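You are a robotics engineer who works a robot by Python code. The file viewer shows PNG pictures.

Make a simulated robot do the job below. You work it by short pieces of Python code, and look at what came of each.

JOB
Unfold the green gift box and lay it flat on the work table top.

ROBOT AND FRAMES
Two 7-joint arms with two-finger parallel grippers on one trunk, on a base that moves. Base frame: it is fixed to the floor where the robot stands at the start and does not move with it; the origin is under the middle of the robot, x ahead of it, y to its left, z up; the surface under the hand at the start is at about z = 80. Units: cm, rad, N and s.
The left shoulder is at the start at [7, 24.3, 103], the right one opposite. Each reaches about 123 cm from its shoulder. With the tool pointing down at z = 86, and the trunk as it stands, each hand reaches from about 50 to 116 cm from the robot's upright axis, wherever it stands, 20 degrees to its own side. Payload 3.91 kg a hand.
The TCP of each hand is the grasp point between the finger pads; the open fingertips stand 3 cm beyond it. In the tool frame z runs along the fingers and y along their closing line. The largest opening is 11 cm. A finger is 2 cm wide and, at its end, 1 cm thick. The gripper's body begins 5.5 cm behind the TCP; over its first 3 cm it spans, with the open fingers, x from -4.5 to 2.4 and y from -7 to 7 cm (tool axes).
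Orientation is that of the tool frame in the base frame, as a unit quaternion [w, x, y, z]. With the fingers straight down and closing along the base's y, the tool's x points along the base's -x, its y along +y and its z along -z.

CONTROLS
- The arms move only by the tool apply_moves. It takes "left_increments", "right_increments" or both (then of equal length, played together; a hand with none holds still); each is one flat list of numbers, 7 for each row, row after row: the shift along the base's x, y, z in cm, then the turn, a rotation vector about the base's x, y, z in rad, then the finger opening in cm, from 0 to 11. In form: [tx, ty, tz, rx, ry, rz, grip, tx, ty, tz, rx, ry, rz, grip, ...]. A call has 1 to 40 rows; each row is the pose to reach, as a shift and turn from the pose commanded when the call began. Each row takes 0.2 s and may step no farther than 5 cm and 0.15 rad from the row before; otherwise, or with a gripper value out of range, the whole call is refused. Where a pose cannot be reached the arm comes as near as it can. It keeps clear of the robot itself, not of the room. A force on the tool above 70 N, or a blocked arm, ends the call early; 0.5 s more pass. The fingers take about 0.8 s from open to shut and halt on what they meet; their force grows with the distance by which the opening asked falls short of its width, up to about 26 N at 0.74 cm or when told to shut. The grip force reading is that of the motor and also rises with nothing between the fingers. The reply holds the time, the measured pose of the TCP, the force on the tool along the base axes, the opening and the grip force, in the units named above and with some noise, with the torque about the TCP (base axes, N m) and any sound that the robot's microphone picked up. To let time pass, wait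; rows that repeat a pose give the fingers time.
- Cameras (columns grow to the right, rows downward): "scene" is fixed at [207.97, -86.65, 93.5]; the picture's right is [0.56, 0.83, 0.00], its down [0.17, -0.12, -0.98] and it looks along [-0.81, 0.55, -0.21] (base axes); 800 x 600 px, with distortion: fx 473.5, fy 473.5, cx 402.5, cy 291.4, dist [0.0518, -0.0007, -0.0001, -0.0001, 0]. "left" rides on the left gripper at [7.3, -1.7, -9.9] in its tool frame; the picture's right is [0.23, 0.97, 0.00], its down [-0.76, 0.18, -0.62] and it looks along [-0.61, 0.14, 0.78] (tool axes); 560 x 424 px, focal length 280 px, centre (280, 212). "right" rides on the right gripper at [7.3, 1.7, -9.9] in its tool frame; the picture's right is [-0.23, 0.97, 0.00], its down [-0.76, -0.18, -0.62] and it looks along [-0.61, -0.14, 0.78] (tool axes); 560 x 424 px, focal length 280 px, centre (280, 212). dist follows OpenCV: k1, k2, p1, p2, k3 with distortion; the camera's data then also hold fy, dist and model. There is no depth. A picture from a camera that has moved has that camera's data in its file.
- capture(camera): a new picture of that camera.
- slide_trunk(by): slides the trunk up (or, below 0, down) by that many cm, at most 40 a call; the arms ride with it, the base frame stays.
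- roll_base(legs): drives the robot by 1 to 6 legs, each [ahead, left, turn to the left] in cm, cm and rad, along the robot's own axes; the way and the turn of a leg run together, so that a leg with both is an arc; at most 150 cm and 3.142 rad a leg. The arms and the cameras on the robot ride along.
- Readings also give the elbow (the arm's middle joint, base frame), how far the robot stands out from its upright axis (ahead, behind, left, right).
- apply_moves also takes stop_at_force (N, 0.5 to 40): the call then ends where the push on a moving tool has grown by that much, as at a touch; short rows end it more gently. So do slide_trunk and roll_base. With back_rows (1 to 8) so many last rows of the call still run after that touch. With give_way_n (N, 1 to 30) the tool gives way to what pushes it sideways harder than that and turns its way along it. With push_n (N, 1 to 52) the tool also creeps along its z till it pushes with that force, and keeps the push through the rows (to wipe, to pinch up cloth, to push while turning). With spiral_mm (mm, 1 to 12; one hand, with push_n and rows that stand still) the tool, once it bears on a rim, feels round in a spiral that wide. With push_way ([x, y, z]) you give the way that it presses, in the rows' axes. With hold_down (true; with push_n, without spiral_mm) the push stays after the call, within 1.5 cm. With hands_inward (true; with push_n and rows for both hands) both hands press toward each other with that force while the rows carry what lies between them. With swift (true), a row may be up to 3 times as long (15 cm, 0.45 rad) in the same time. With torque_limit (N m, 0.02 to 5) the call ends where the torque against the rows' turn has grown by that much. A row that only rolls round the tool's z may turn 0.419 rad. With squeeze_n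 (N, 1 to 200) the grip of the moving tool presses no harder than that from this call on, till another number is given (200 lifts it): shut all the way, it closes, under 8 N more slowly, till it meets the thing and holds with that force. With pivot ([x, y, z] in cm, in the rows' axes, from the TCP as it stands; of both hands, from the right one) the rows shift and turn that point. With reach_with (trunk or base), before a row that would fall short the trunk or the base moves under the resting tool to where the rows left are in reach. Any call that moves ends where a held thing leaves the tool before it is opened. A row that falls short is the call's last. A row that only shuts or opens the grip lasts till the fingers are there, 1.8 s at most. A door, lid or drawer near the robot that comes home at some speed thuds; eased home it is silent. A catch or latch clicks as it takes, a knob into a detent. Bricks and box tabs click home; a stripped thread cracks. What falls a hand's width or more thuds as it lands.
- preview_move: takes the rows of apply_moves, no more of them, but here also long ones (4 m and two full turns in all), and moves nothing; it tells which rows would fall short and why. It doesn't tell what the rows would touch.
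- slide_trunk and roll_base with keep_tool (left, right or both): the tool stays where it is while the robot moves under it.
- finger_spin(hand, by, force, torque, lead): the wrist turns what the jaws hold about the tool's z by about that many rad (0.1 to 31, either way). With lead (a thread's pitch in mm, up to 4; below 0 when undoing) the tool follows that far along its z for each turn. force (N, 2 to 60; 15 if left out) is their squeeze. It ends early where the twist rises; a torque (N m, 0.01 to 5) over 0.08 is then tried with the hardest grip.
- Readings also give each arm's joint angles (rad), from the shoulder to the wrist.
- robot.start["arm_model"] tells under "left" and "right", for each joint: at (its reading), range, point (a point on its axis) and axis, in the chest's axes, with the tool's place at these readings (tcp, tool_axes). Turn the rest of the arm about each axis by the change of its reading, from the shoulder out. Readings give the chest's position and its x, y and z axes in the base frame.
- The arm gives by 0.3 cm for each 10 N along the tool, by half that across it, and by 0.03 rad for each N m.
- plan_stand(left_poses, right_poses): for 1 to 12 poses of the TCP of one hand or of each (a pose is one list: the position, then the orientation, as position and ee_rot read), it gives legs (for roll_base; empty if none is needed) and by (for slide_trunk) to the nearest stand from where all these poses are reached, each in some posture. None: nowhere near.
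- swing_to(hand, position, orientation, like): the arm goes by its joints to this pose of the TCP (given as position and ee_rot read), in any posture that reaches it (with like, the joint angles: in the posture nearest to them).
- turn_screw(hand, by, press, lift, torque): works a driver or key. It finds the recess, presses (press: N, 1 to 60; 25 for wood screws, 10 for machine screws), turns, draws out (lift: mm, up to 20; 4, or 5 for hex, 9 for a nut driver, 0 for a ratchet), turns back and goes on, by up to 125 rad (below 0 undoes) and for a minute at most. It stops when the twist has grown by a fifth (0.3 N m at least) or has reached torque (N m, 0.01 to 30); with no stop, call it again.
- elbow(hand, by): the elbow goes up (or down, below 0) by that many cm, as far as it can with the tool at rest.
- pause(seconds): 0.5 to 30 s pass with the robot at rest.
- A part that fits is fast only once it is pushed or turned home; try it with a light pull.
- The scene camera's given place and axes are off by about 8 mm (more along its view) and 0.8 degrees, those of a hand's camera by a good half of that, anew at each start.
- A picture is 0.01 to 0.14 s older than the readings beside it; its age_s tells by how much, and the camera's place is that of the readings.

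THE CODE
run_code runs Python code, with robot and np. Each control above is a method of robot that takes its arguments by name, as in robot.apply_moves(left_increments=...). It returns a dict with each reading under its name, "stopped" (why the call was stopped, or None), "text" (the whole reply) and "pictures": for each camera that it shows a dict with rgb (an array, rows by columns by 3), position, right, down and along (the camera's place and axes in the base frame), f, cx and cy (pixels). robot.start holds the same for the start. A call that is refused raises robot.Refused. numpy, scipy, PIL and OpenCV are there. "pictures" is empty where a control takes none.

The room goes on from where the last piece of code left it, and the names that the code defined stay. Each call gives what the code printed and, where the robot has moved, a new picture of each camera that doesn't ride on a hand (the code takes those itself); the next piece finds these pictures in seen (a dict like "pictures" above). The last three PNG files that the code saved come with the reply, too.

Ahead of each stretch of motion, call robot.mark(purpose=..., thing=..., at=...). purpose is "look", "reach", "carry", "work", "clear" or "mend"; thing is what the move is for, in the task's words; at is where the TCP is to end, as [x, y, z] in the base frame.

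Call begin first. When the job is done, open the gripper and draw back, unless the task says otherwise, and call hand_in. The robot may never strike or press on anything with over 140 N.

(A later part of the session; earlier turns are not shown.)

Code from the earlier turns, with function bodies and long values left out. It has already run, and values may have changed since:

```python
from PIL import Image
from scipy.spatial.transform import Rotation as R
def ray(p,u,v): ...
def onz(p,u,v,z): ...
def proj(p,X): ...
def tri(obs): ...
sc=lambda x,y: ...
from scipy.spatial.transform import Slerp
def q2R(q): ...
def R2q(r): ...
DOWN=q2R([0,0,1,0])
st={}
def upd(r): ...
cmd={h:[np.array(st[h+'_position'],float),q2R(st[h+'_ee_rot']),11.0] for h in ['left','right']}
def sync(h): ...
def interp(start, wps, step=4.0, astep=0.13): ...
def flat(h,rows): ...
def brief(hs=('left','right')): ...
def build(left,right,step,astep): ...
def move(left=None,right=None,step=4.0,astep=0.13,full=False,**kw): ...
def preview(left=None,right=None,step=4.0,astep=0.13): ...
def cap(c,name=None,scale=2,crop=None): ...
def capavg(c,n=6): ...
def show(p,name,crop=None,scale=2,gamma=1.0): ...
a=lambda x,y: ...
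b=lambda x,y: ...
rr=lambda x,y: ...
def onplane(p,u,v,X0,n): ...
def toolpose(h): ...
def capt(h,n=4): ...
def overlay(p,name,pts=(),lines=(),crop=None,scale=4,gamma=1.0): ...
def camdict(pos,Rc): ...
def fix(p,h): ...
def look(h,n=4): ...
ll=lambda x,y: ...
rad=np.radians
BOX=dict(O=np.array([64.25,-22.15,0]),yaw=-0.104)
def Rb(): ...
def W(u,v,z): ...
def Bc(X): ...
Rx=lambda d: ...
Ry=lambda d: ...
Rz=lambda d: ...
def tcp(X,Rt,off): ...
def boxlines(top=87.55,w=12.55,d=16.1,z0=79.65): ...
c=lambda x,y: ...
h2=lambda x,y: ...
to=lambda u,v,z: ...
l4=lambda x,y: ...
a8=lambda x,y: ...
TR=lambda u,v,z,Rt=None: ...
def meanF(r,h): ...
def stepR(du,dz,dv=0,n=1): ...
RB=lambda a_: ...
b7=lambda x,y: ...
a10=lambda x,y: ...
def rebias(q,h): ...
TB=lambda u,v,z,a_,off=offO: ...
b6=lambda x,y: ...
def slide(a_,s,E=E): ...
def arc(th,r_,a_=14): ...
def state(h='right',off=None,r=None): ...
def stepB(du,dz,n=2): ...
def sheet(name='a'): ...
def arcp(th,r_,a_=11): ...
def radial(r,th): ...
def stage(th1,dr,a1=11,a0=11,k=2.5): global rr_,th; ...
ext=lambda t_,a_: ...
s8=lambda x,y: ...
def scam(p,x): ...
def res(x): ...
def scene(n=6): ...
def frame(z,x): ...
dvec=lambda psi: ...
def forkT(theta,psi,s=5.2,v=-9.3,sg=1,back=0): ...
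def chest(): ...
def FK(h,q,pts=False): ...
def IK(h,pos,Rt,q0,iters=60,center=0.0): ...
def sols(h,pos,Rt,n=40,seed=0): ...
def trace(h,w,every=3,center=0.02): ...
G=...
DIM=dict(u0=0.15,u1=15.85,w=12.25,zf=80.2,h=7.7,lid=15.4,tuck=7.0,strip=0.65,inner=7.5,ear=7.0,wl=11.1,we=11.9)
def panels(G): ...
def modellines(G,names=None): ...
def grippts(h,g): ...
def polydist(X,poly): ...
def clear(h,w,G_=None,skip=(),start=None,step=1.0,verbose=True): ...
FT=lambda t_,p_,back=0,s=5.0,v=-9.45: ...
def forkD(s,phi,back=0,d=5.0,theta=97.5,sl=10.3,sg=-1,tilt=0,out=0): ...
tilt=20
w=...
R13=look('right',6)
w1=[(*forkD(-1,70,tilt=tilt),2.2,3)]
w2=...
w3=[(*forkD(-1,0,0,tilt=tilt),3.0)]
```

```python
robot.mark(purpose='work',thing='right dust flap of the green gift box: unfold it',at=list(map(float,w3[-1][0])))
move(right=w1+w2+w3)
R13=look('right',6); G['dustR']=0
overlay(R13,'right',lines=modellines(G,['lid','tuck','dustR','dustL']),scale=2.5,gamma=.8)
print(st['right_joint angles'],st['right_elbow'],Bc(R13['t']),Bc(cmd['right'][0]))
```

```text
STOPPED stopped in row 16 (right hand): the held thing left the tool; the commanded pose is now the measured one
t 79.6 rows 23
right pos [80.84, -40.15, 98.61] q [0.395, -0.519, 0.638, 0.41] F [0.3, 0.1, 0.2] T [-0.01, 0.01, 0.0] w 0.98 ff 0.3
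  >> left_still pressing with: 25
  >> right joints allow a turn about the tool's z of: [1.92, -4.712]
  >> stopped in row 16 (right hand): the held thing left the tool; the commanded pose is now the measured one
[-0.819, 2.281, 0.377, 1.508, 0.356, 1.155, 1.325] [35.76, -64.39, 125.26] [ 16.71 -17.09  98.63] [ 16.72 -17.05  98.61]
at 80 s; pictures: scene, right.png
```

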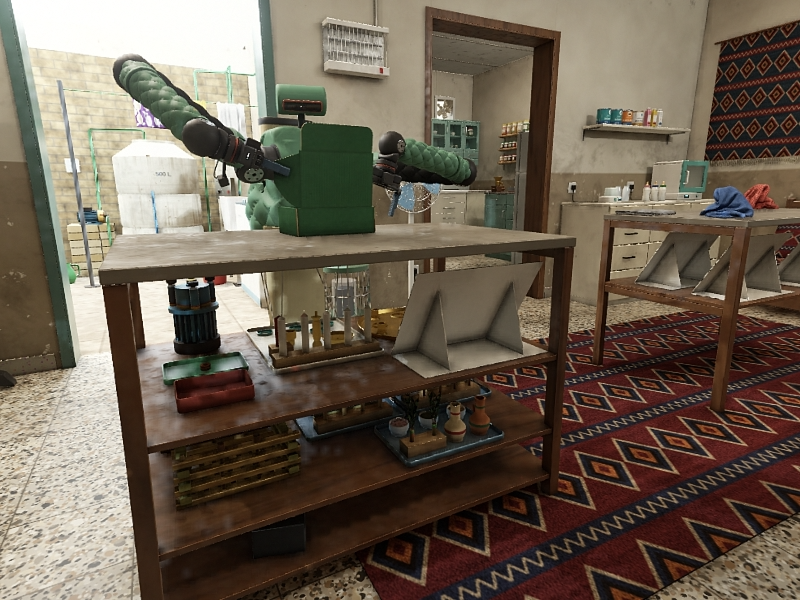

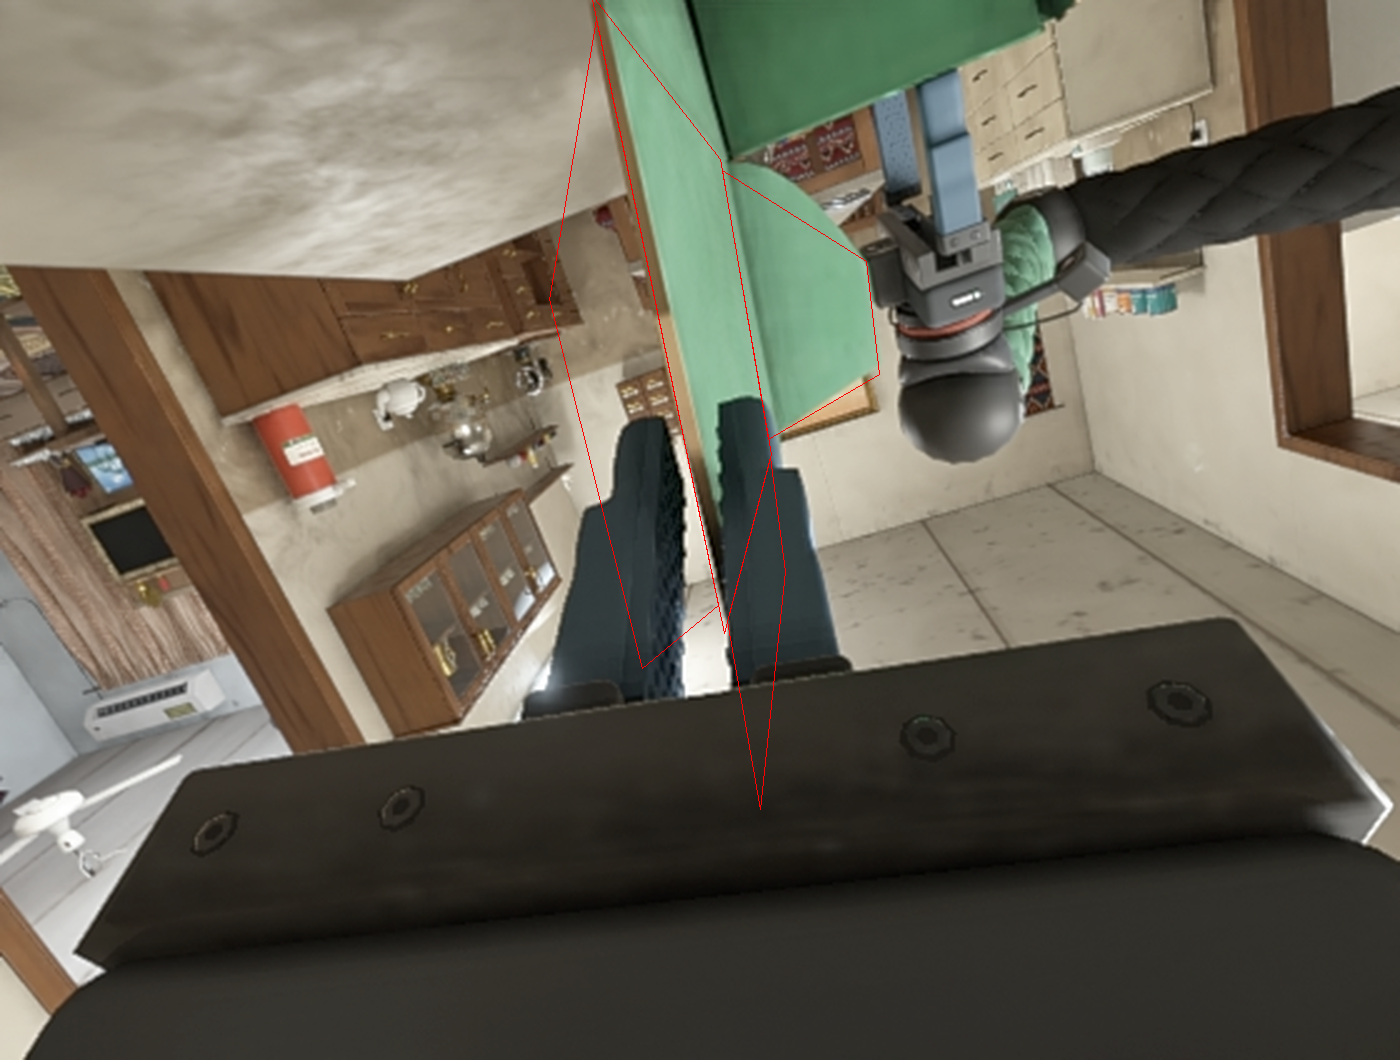

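```python
import re
def fmove(h,w,step=4.0,astep=0.13,**kw):
    # like move, but a loose fork's false 'left the tool' stop is followed by the remaining rows
    rows=interp(cmd[h],w,step,astep)
    for _ in range(5):
        r=move(**{h:[(p,r_,g) for p,r_,g in rows]},step=5.0,astep=0.15,**kw)
        if r['stopped'] and 'left the tool' in r['stopped']:
            k=int(re.search(r'row (\d+)',r['stopped']).group(1)); rows=rows[max(k-2,0):]
            if not rows: break
        else: break
    return r
w2=[(*forkD(-1,p_,b_,tilt=tilt),1.0) for p_,b_ in [(6,9),(-6,9),(-17,9)]]+[(None,None,None,1)]
fmove('right',w2+w3)
R13=look('right',6); G['dustR']=0
overlay(R13,'right',lines=modellines(G,['lid','tuck','dustR','dustL']),scale=2.5,gamma=.8)
print(st['right_joint angles'],st['right_elbow'],Bc(R13['t']),Bc(cmd['right'][0]))
```

```text
t 82.4 rows 11
right pos [82.26, -39.92, 98.53] q [0.375, -0.536, 0.618, 0.436] F [0.6, 0.2, 1.2] T [0.0, 0.03, 0.0] w 3.05 ff 0.0
  >> left_still pressing with: 25
  >> right joints allow a turn about the tool's z of: [1.92, -4.538]
[-0.876, 2.32, 0.401, 1.431, 0.361, 1.265, 1.321] [38.37, -62.78, 124.69] [ 17.89 -16.92  98.59] [ 17.9  -16.9   98.35]
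at 82 s; pictures: scene, right.png
```

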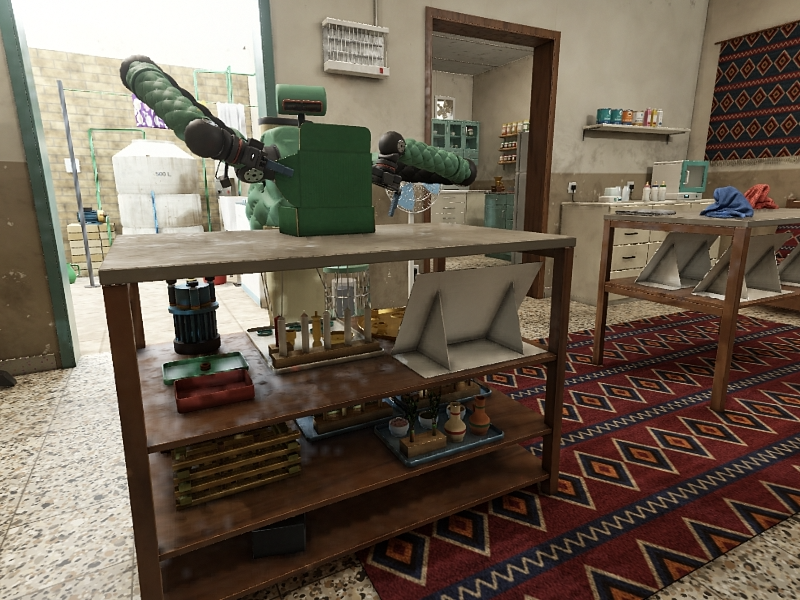

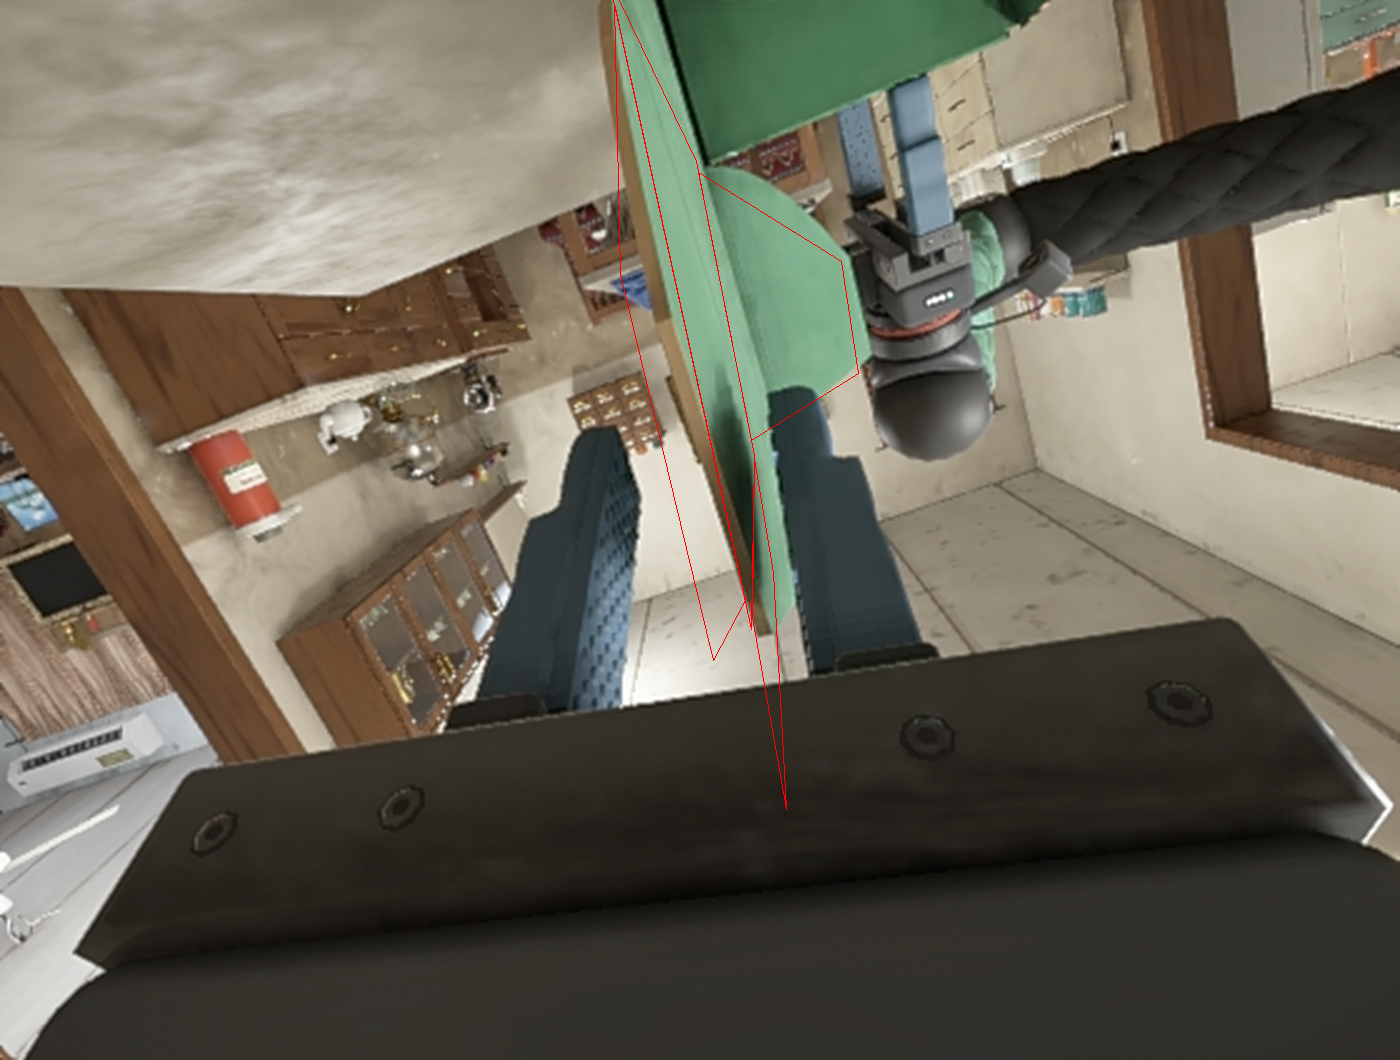

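```python
G.update(dustR=3,lid=-1)
Rk=Rb()*Ry(-12)*Rz(180)*DOWN
p0,r0_=cmd['right'][0].copy(),cmd['right'][1]
sl_=Slerp([0,1],R.concatenate([r0_,Rk]))
w=[(p0-r0_.apply([0,0,5.5]),None,3,2),(W(11,-21,102),sl_(0.35),5),(W(5,-7.5,99),Rk,7)]
clear('right',w); preview(right=w); trace('right',w,every=4,center=0)
```

```text
right {'dustR': (np.float64(-0.01), 0.29, [0.0, -3.0, 3.0])}
every row is in reach
0 [-0.83  2.28  0.38  1.43  0.34  1.3   1.33] 0.0 [ 36. -64. 125.]
4 [-0.73  2.29  0.34  1.45  0.1   1.38  1.16] 0.0 [ 34. -64. 128.]
8 [-0.61  2.32  0.31  1.59 -0.19  1.32  0.94] 0.0 [ 31. -63. 132.]
12 [-0.53  2.41  0.31  1.76 -0.46  1.14  0.79] 0.0 [ 31. -59. 137.]
16 [-0.45  2.53  0.29  1.95 -0.76  0.91  0.72] 0.0 [ 30. -54. 142.]
18 [-0.43  2.57  0.32  2.05 -0.99  0.81  0.78] 0.12 [ 29. -53. 144.]
at 82 s; pictures: scene
```

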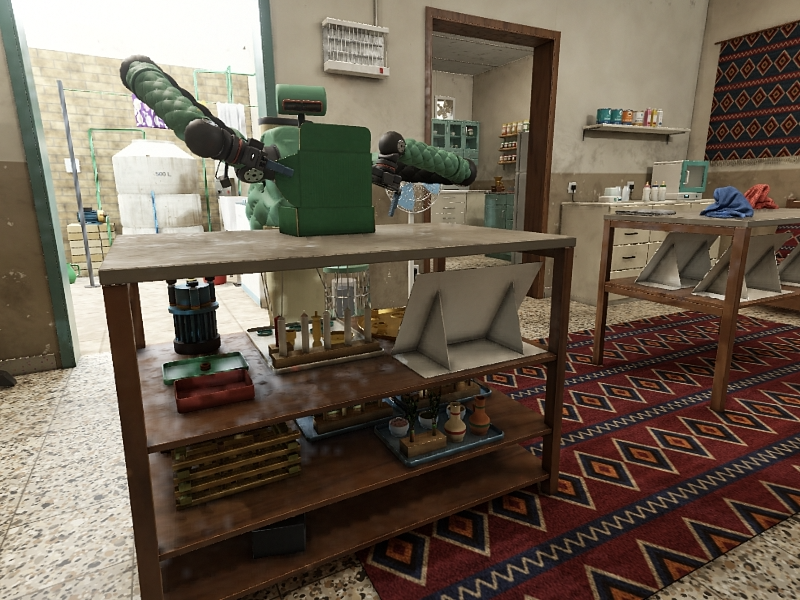

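```python
w=[(p0-r0_.apply([0,0,6.3]),None,3,2),(W(12.5,-23,102),sl_(0.2),4),(W(7,-16,101),sl_(0.6),6),(W(5,-7.5,99),Rk,8)]
clear('right',w)
robot.mark(purpose='look',thing='inner side walls of the green gift box and their tabs',at=list(map(float,w[-1][0])))
move(right=w)
R14=look('right',10)
show(R14,'right',None,2.5,.6)
print(st['right_joint angles'],st['right_elbow'],Bc(R14['t']),Bc(cmd['right'][0]))
```

```text
right {'dustR': (np.float64(0.66), 0.05, [-1.0, 1.5, 0.0])}
t 86.9 rows 20
right pos [69.71, -30.0, 98.93] q [0.006, 0.994, -0.025, 0.108] F [-0.5, 0.0, -0.3] T [-0.01, 0.0, 0.04] w 8.27 ff 0.1
  >> left_still pressing with: 25
  >> right joints allow a turn about the tool's z of: [2.094, -4.014]
[-0.588, 2.381, 0.557, 2.023, -1.213, 1.021, 0.923] [32.06, -60.16, 135.48] [ 5.11 -7.77 99.1 ] [ 5.  -7.5 99. ]
at 87 s; pictures: scene, right.png
```

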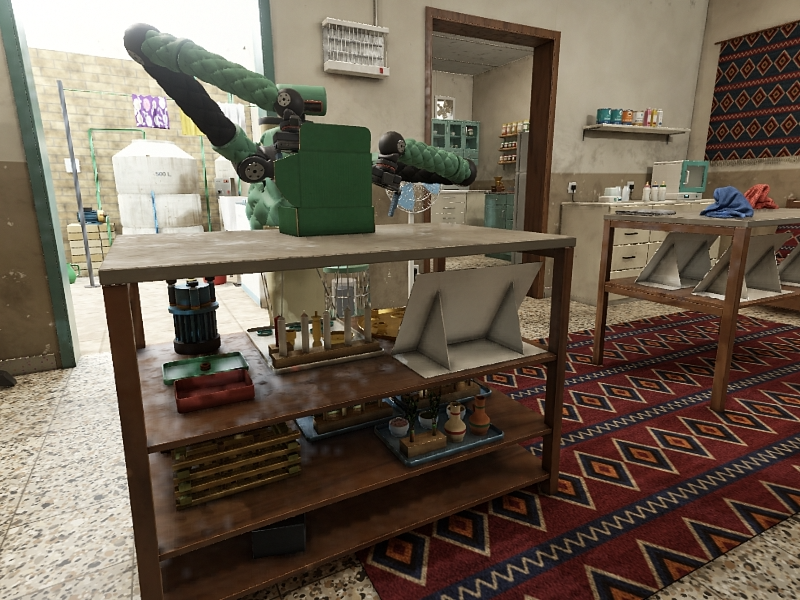

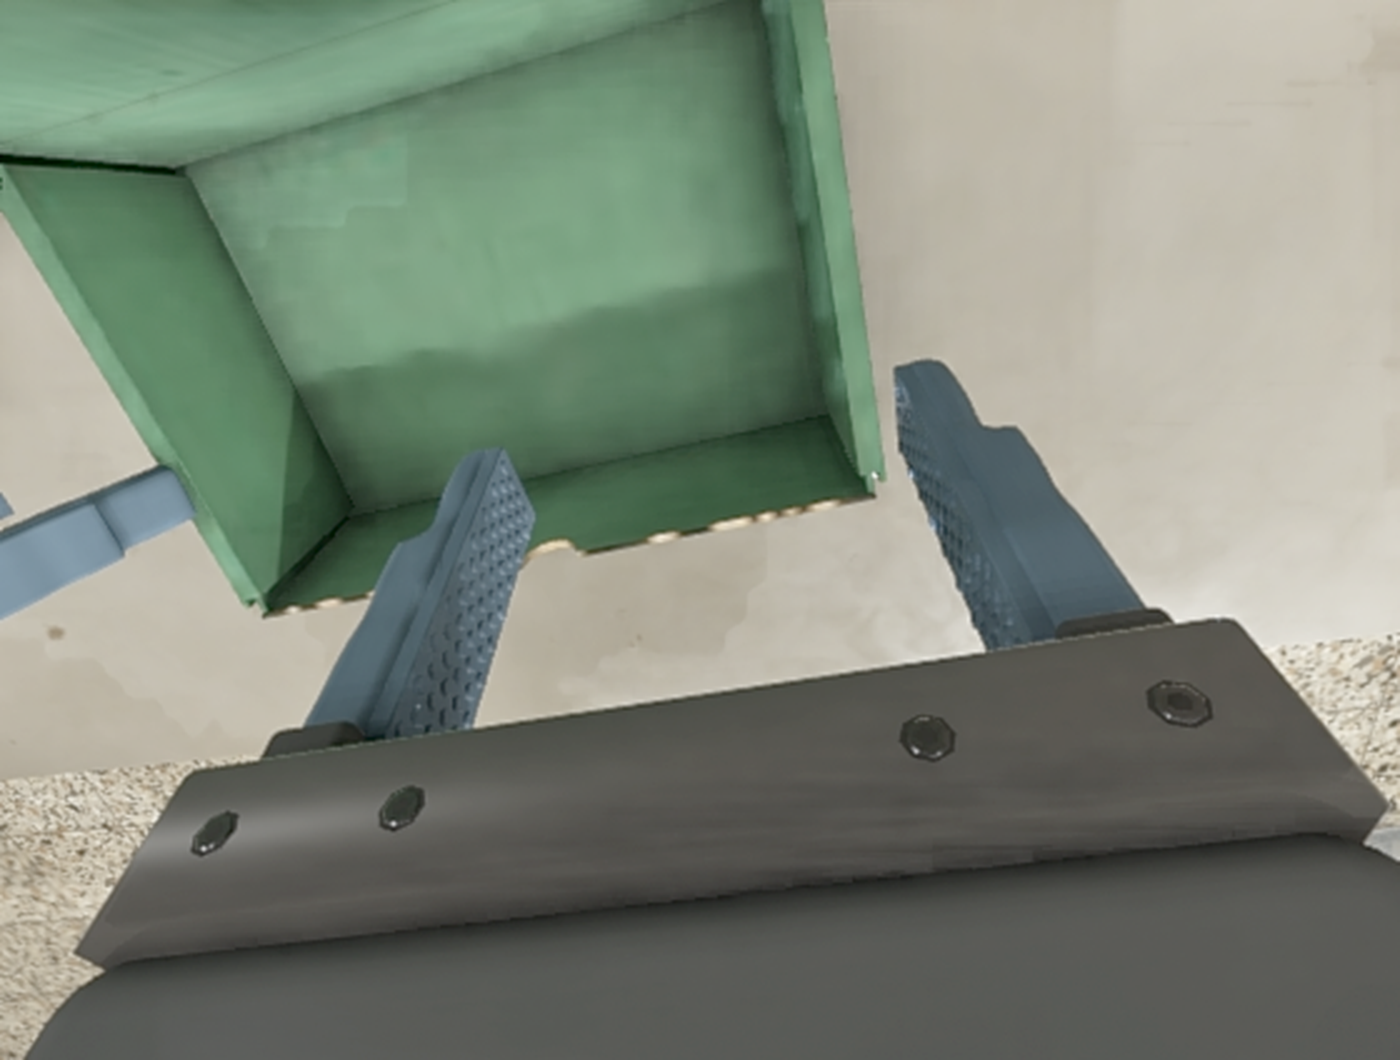

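```python
R14=look('right',20)
def enh(p,name,crop,scale):
    a_=p['rgb'][crop[1]:crop[3],crop[0]:crop[2]].astype(float); lo,hi=np.percentile(a_,[1,97])
    a_=(np.clip((a_-lo)/(hi-lo),0,1)**0.75*255).astype(np.uint8)
    Image.fromarray(a_).resize((int(a_.shape[1]*scale),int(a_.shape[0]*scale)),Image.LANCZOS).save(name+'.png')
enh(R14,'a',(0,45,170,255),6); enh(R14,'b',(280,0,370,210),6)
for nm,uv,z in [('L inner bottom back',(188,175),80.35),('L inner bottom front',(352,512),80.35),('R inner bottom front',(828,415),80.35),('R bottom back',(762,0),80.35),('R strip in',(868,476),88.05),('R strip out',(884,478),88.05),('R strip in back',(792,0),88.05),('R strip out back',(824,0),88.05),('L strip in',(262,600),88.05),('L strip out',(247,603),88.05),('L strip in back',(5,168),88.05),('front R',(876,496),88.05),('front L',(264,617),88.05)]:
    print(nm,Bc(onz(R14,*c(*uv),z)))
```

```text
L inner bottom back [15.74 11.57 80.35]
L inner bottom front [ 0.75 11.53 80.35]
R inner bottom front [  0.81 -11.65  80.35]
R bottom back [ 16.06 -11.55  80.35]
R strip in [  0.88 -12.13  88.05]
R strip out [  0.7  -12.65  88.05]
R strip in back [ 14.45 -11.79  88.05]
R strip out back [ 14.26 -12.6   88.05]
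L strip in [ 0.46 11.33 88.05]
L strip out [ 0.45 12.   88.05]
L strip in back [15.81 11.54 88.05]
front R [  0.09 -12.31  88.05]
front L [-0.28 11.64 88.05]
at 87 s; pictures: a.png, b.png
```

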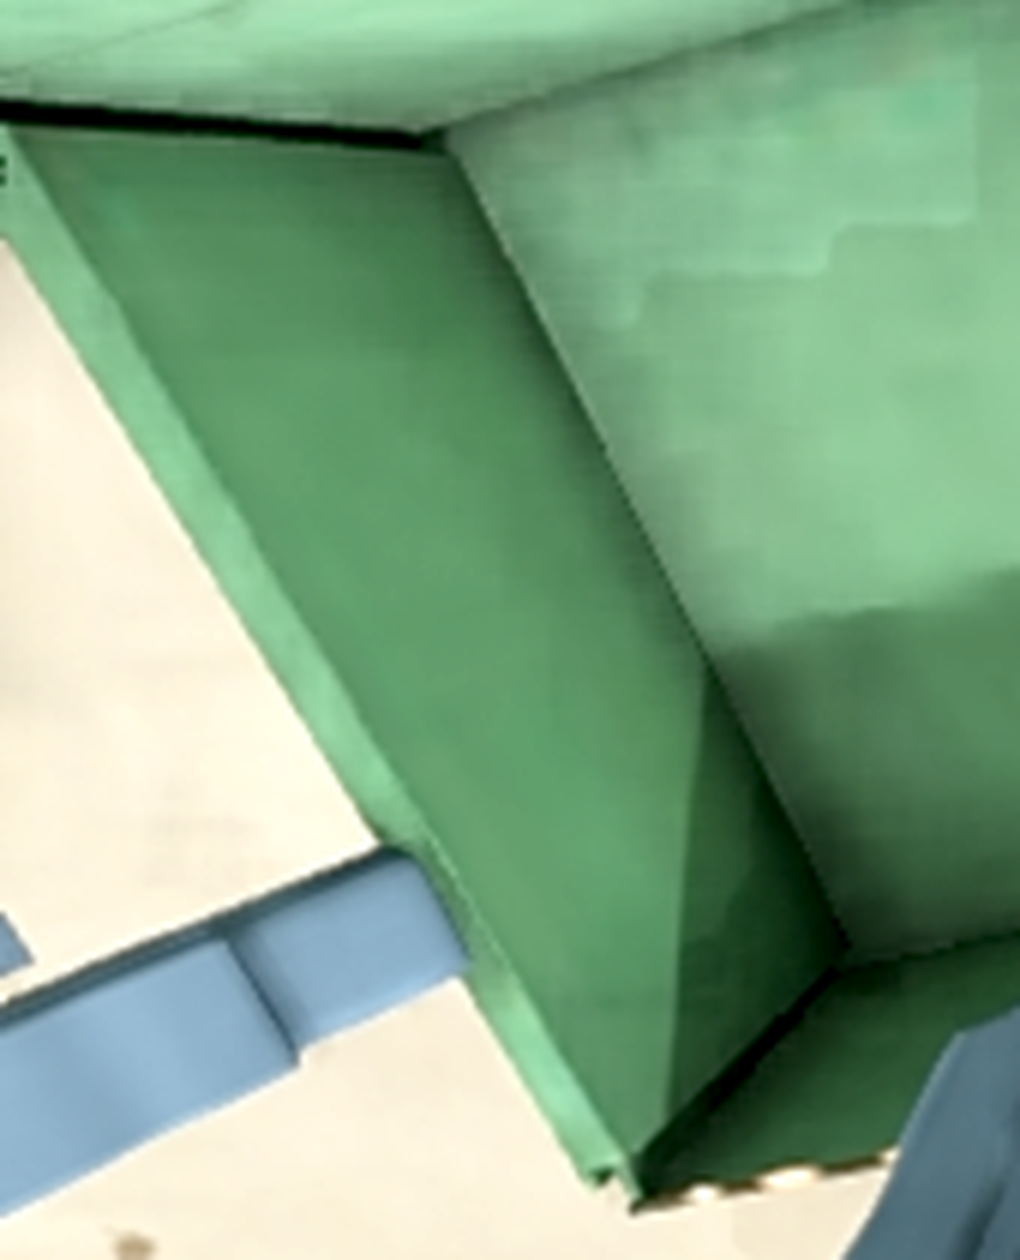

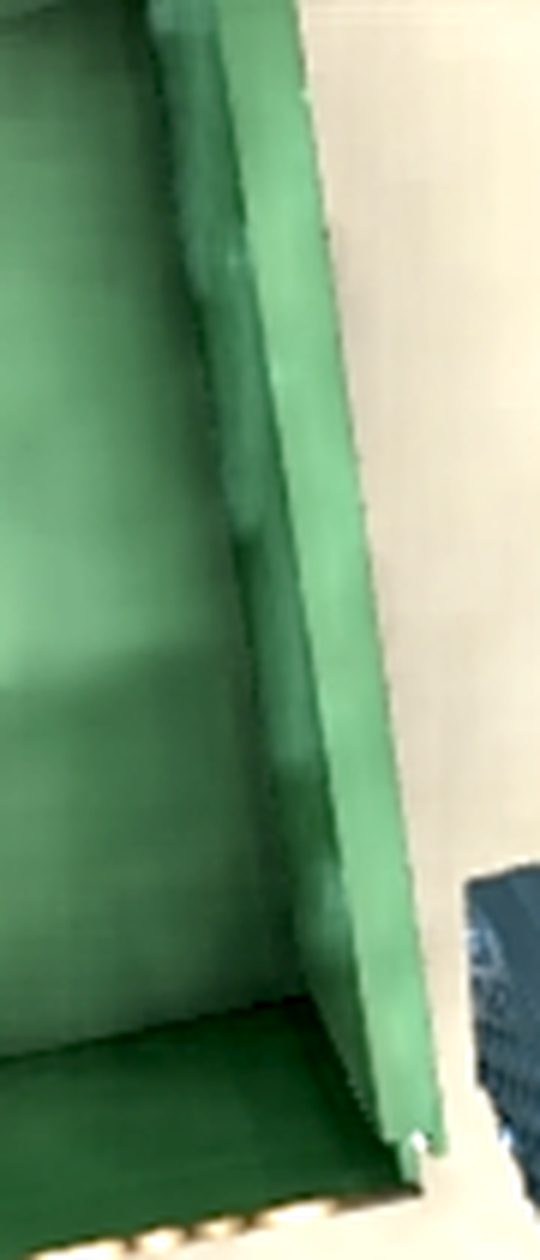

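```python
BOX['O']=W(0.3,-0.15,0)
def wallpose(s,alpha,qp,u=6.5,sg=1,A=None):
    # s=-1 right wall, +1 left wall; alpha>0: hand's top leans outward; qp=(inboard, up) of the fingertips' midpoint from the wall's outer top edge
    A=(12.45,88.05) if A is None else A
    z=np.array([0,-s*np.sin(rad(alpha)),-np.cos(rad(alpha))])
    tip=np.array([u,s*(A[0]-qp[0]),A[1]+qp[1]])
    return (W(*(tip-3*z)),frame(z,[sg,0,0]))
def pinchpose(s,alpha,w_,ss=0.6,**k):
    z=np.array([np.sin(rad(alpha)),-np.cos(rad(alpha))]); cc=np.array([np.cos(rad(alpha)),np.sin(rad(alpha))])
    return wallpose(s,alpha,ss*z+cc*w_/2,**k)
pre=wallpose(-1,-30,(0.9,1.6))
w=[(*pre,3.0)]
clear('right',w); preview(right=w+[(*pinchpose(-1,a_,1.2),1) for a_ in (-30,0,25)])
robot.mark(purpose='reach',thing='top of the right side wall of the green gift box',at=list(map(float,pre[0])))
move(right=w)
R15=look('right',8)
overlay(R15,'right',lines=[[W(0,-12.45,88.05),W(16,-12.45,88.05)],[W(0.45,-11.5,88.05),W(15.5,-11.5,88.05)],[W(0.45,-11.5,80.35),W(15.5,-11.5,80.35)]],scale=2.5,gamma=.7)
print(st['right_joint angles'],st['right_elbow'],Bc(R15['t']),Bc(cmd['right'][0]))
```

```text
right {'lid': (np.float64(1.81), 1.0, [9.3, -0.5, -9.0]), 'earFR': (np.float64(1.65), 1.0, [0.0, -1.5, 3.0]), 'stripR': (np.float64(1.53), 1.0, [1.0, -1.5, 3.0]), 'innerR': (np.float64(1.53), 1.0, [1.0, -1.5, 3.0])}
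every row is in reach
t 88.4 rows 5
right pos [71.48, -32.79, 92.18] q [0.263, 0.965, -0.024, -0.003] F [-0.3, -0.1, 0.1] T [-0.03, 0.0, 0.0] w 3.02 ff 0.1
  >> left_still pressing with: 25
  >> right joints allow a turn about the tool's z of: [1.92, -4.014]
[-0.864, 2.473, 0.707, 1.913, -1.435, 1.531, 1.021] [42.11, -55.81, 129.53] [  6.46 -10.13  92.4 ] [  6.5  -10.05  92.25]
at 88 s; pictures: scene, right.png
```

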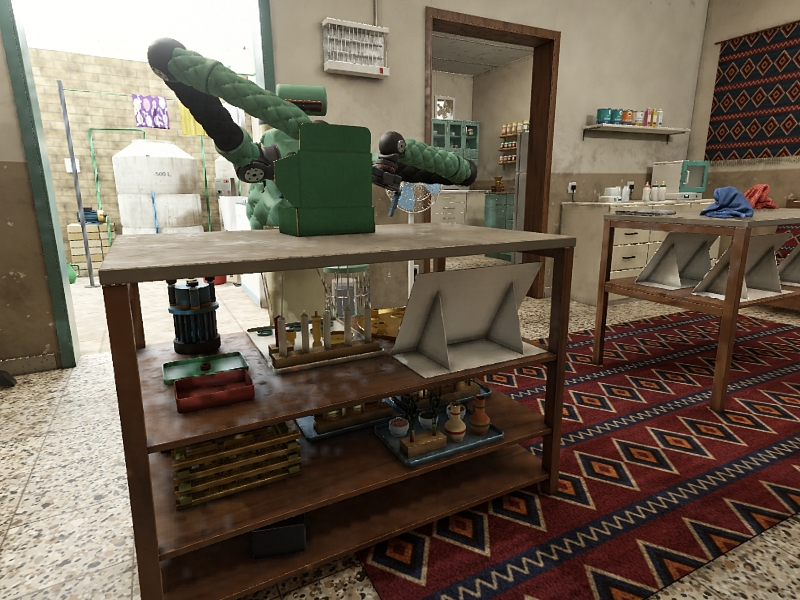

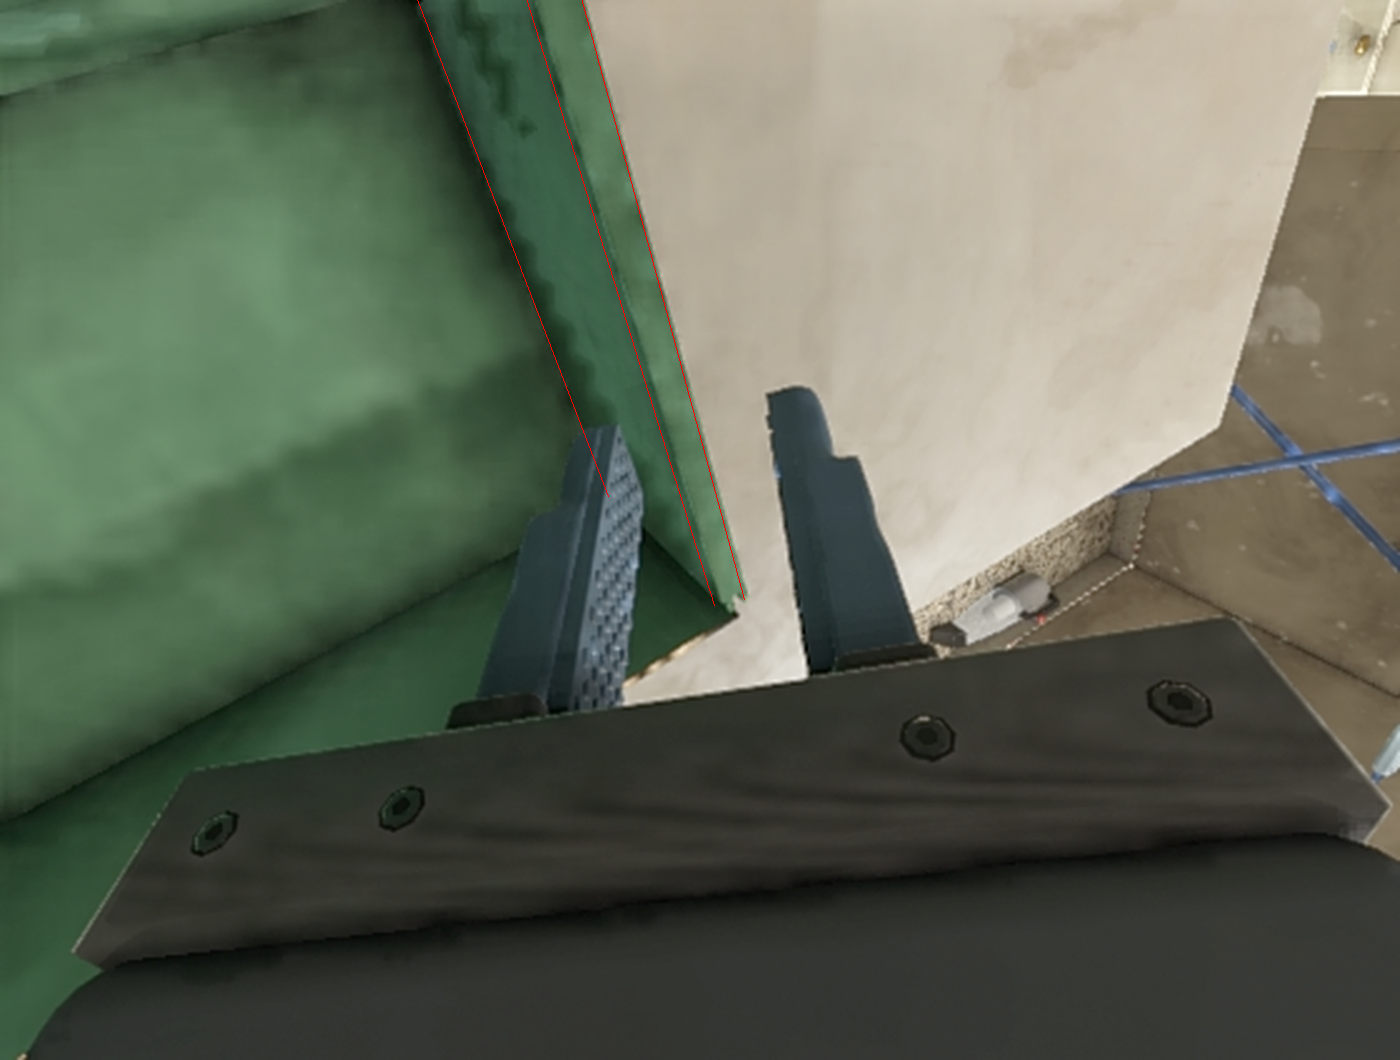

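```python
biasR=R15['t']-cmd['right'][0]; print(biasR)
def Bp(pose,b): return (pose[0]-b,pose[1])
pp=Bp(pinchpose(-1,-30,1.4,0.7),biasR)
robot.mark(purpose='reach',thing='top of the right side wall of the green gift box',at=list(map(float,pp[0])))
r=move(right=[(*pp,2.6,4),(None,None,0.0,1),(None,None,None,2)])
def both(name='a',crR=(180,100,380,280),crL=(0,60,130,200),gm=.6):
    q=look('right',4); l=look('left',4)
    g=lambda p,cr:Image.fromarray((255*(p['rgb']/255.)**gm).astype(np.uint8)).crop(cr).resize((int((cr[2]-cr[0])*720/(cr[3]-cr[1])),720),Image.LANCZOS)
    a_,b_=g(q,crR),g(l,crL); im=Image.new('RGB',(a_.width+b_.width,720)); im.paste(a_,(0,0)); im.paste(b_,(a_.width,0)); im.save(name+'.png'); return q,l
q,l=both(); print(Bc(q['t']),Bc(pp[0]+biasR))
```

```text
[-0.04 -0.08  0.15]
t 90.5 rows 7
right pos [71.3, -33.28, 89.6] q [0.259, 0.966, -0.021, -0.007] F [-0.9, 2.1, 0.1] T [0.19, -0.07, 0.14] w 1.34 ff 25.7
  >> left_mean force: [1.03, 0.5, 24.19]
  >> left_still pressing with: 25
  >> right_mean force: [-0.68, 1.14, 0.57]
  >> right joints allow a turn about the tool's z of: [1.92, -4.014]
[  6.74 -10.75  89.73] [  6.5  -10.69  89.69]
at 91 s; pictures: scene, a.png
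```

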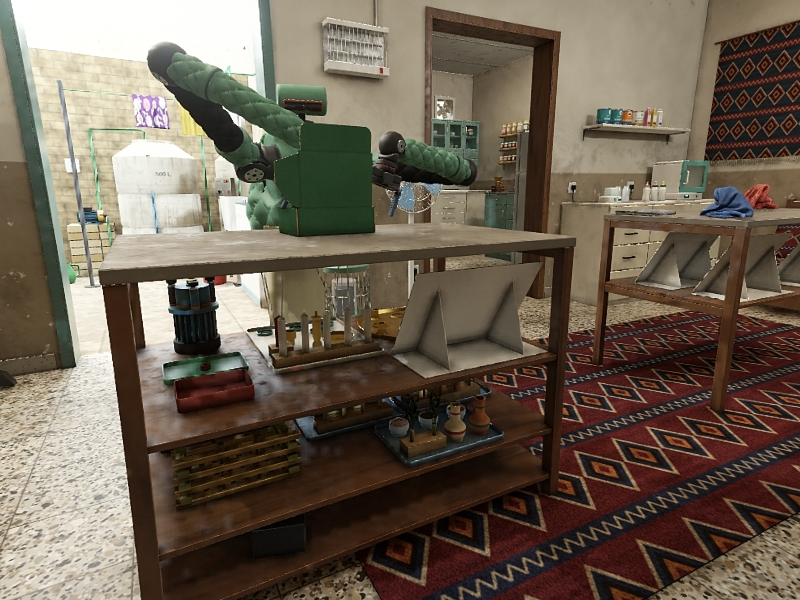

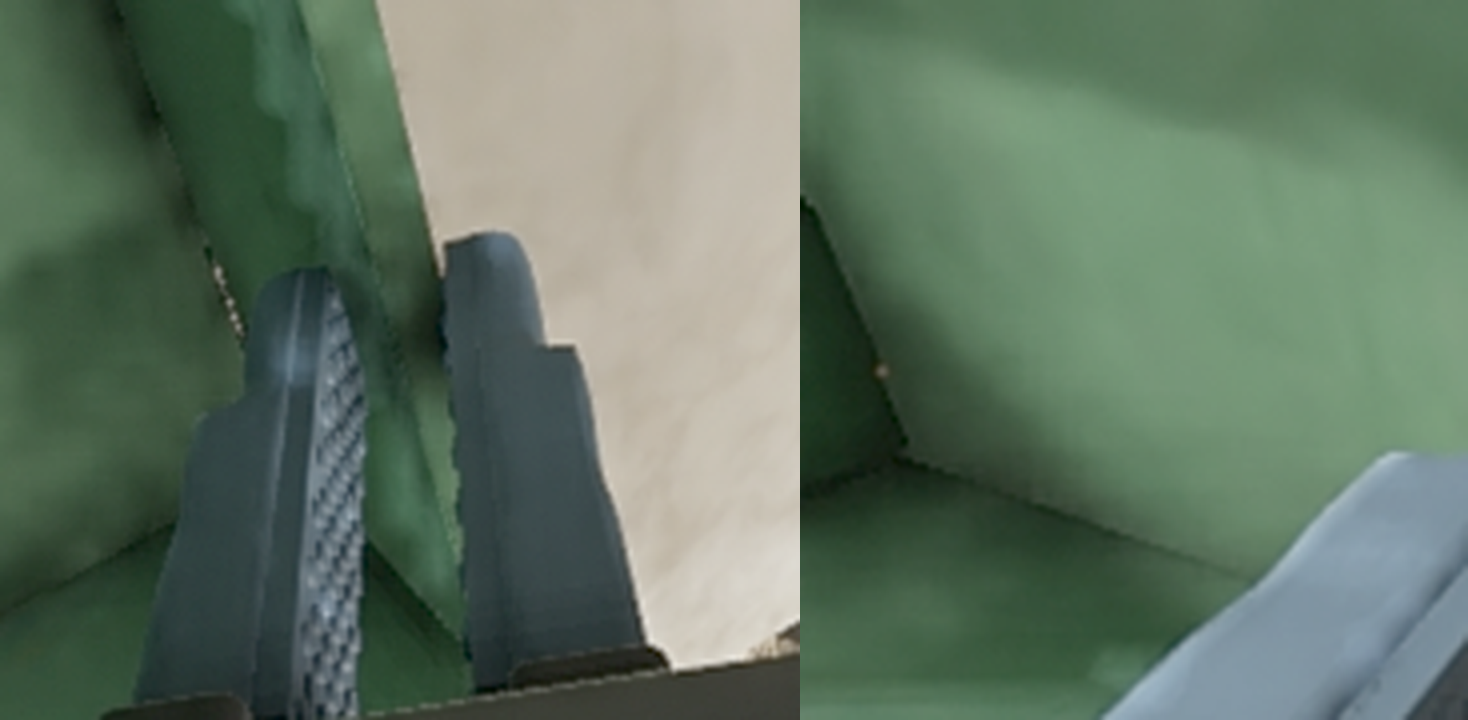

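```python
def peel(s,alpha,ss=0.7,t=0.83,**k):
    sa,ca=np.sin(rad(alpha)),np.cos(rad(alpha))
    if alpha<=0: return pinchpose(s,alpha,(t-ss*sa)/ca,ss,**k)
    w_=t*ca+(ss+0.2)*sa
    return wallpose(s,alpha,np.array([0,-ss])+np.array([ca,sa])*w_/2,**k)
robot.mark(purpose='work',thing='right inner wall panel of the green gift box: lift its tabs out of the floor',at=list(map(float,peel(-1,0)[0])))
r=move(right=[(*Bp(peel(-1,a_),biasR),0) for a_ in (-26,-22,-18,-14)]+[(None,None,None,2)])
q,l=both('a')
if not r['stopped'] and np.linalg.norm(r['right_mean force'])<12:
    r=move(right=[(*Bp(peel(-1,a_),biasR),0) for a_ in (-10,-6,-2,2)]+[(None,None,None,2)])
    q,l=both('b')
```

```text
t 92.0 rows 6
right pos [71.37, -34.1, 90.07] q [0.124, 0.992, -0.022, -0.003] F [0.5, 0.9, -0.1] T [0.15, 0.19, -0.01] w 1.04 ff 25.6
  >> left_mean force: [1.62, 0.67, 24.01]
  >> left_still pressing with: 25
  >> right_mean force: [-1.59, 0.41, 0.69]
  >> right joints allow a turn about the tool's z of: [2.094, -3.84]
t 93.3 rows 6
right pos [71.26, -34.78, 90.17] q [-0.012, 1.0, -0.022, 0.0] F [-2.2, 0.0, -1.1] T [-0.12, -0.1, 0.26] w 0.89 ff 26.2
  >> left_mean force: [1.04, 0.8, 24.2]
  >> left_still pressing with: 25
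  >> right_mean force: [-1.1, 1.37, -0.28]
  >> right joints allow a turn about the tool's z of: [2.443, -3.84]
at 93 s; pictures: scene, a.png, b.png
```

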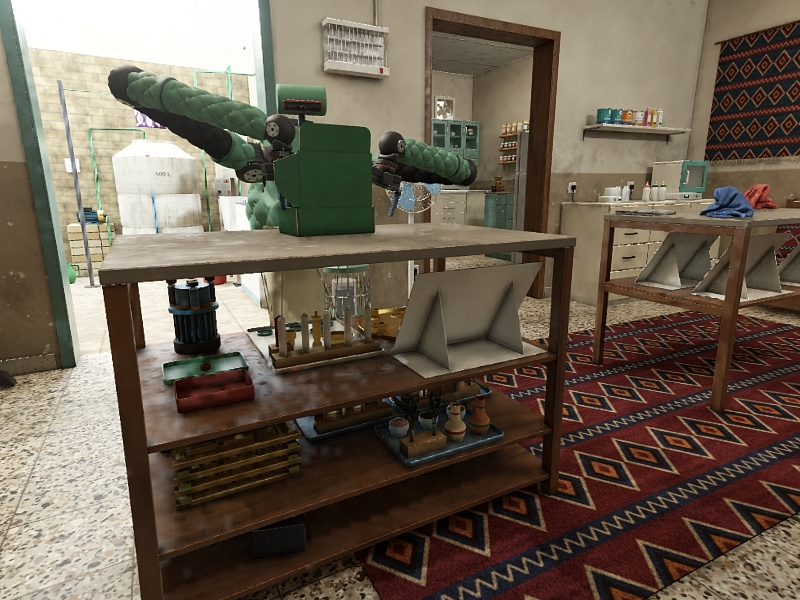

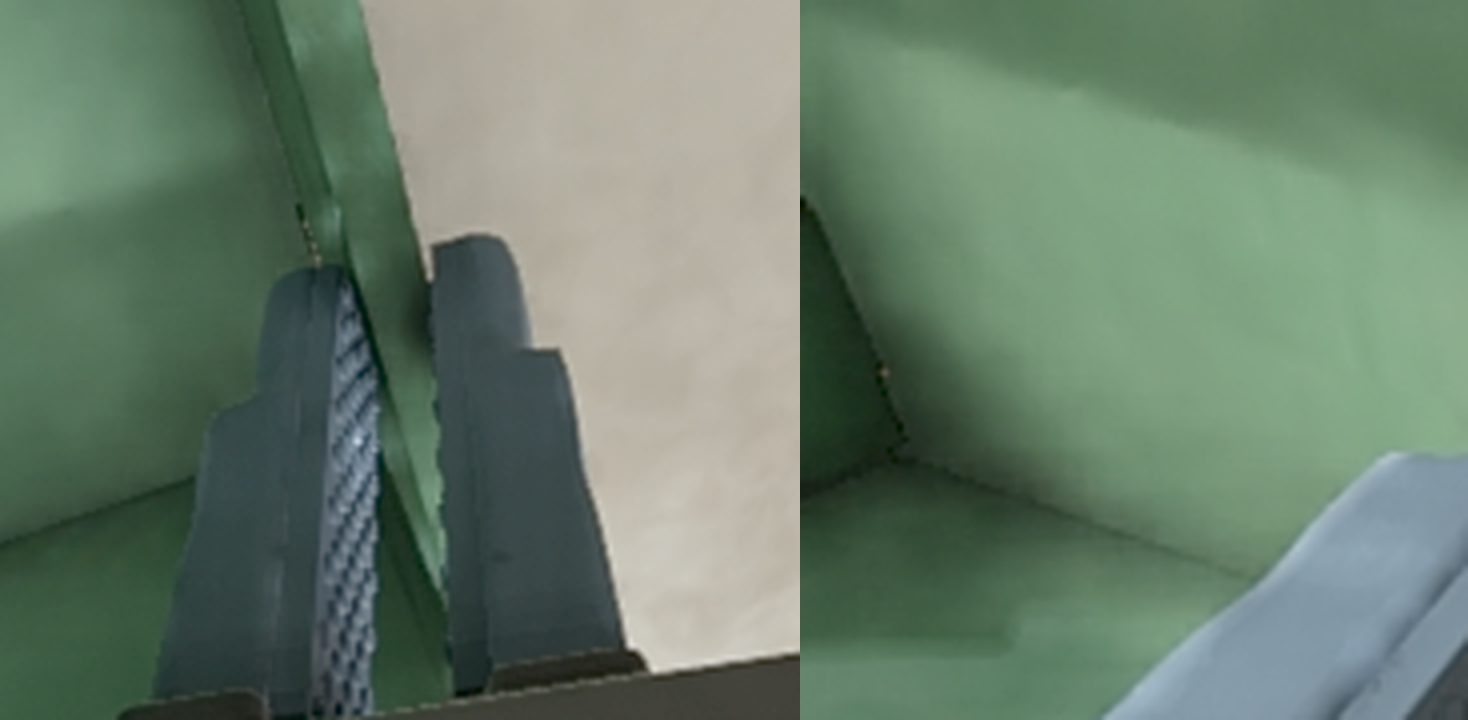

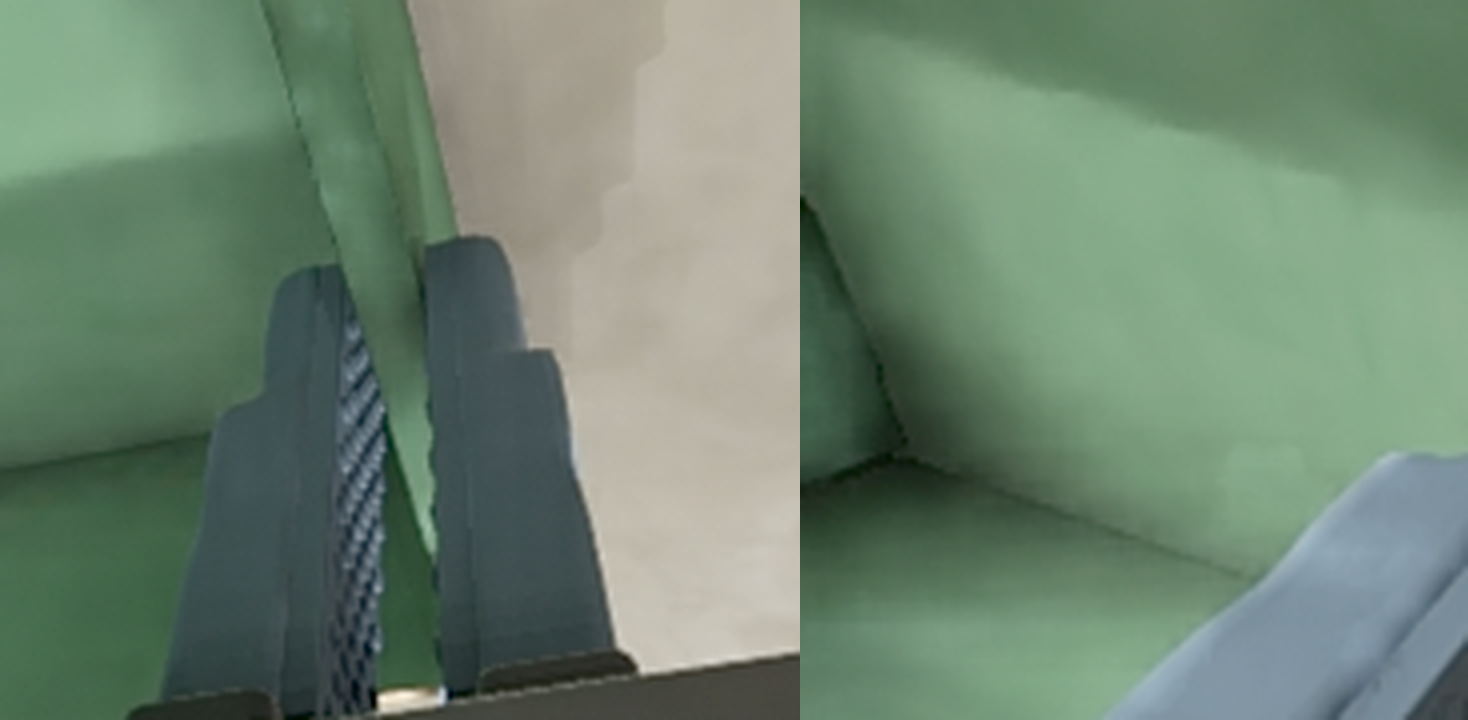

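```python
r=move(right=[(*Bp(peel(-1,a_),biasR),0) for a_ in (6,10,14)]+[(None,None,None,2)])
q,l=both('a')
if not r['stopped'] and np.linalg.norm(r['right_mean force'])<12:
    r=move(right=[(*Bp(peel(-1,a_),biasR),0) for a_ in (18,22,26)]+[(None,None,None,2)])
    q,l=both('b')
```

```text
t 94.4 rows 5
right pos [71.33, -35.48, 90.19] q [-0.115, 0.993, -0.021, 0.004] F [-1.8, -1.0, -1.6] T [-0.25, 0.1, 0.12] w 0.98 ff 26.1
  >> left_mean force: [1.96, 0.92, 23.78]
  >> left_still pressing with: 25
  >> right_mean force: [-1.32, 0.11, -0.71]
  >> right joints allow a turn about the tool's z of: [2.618, -3.665]
t 96.0 rows 5
right pos [71.17, -35.9, 90.14] q [-0.219, 0.975, -0.024, 0.007] F [1.0, 2.2, -2.0] T [-0.2, 0.16, 0.11] w 1.08 ff 25.6
  >> left_mean force: [0.55, 0.23, 24.41]
  >> left_still pressing with: 25
  >> right_mean force: [0.43, 0.25, -1.31]
  >> right joints allow a turn about the tool's z of: [2.967, -3.665]
at 96 s; pictures: scene, a.png, b.png
```

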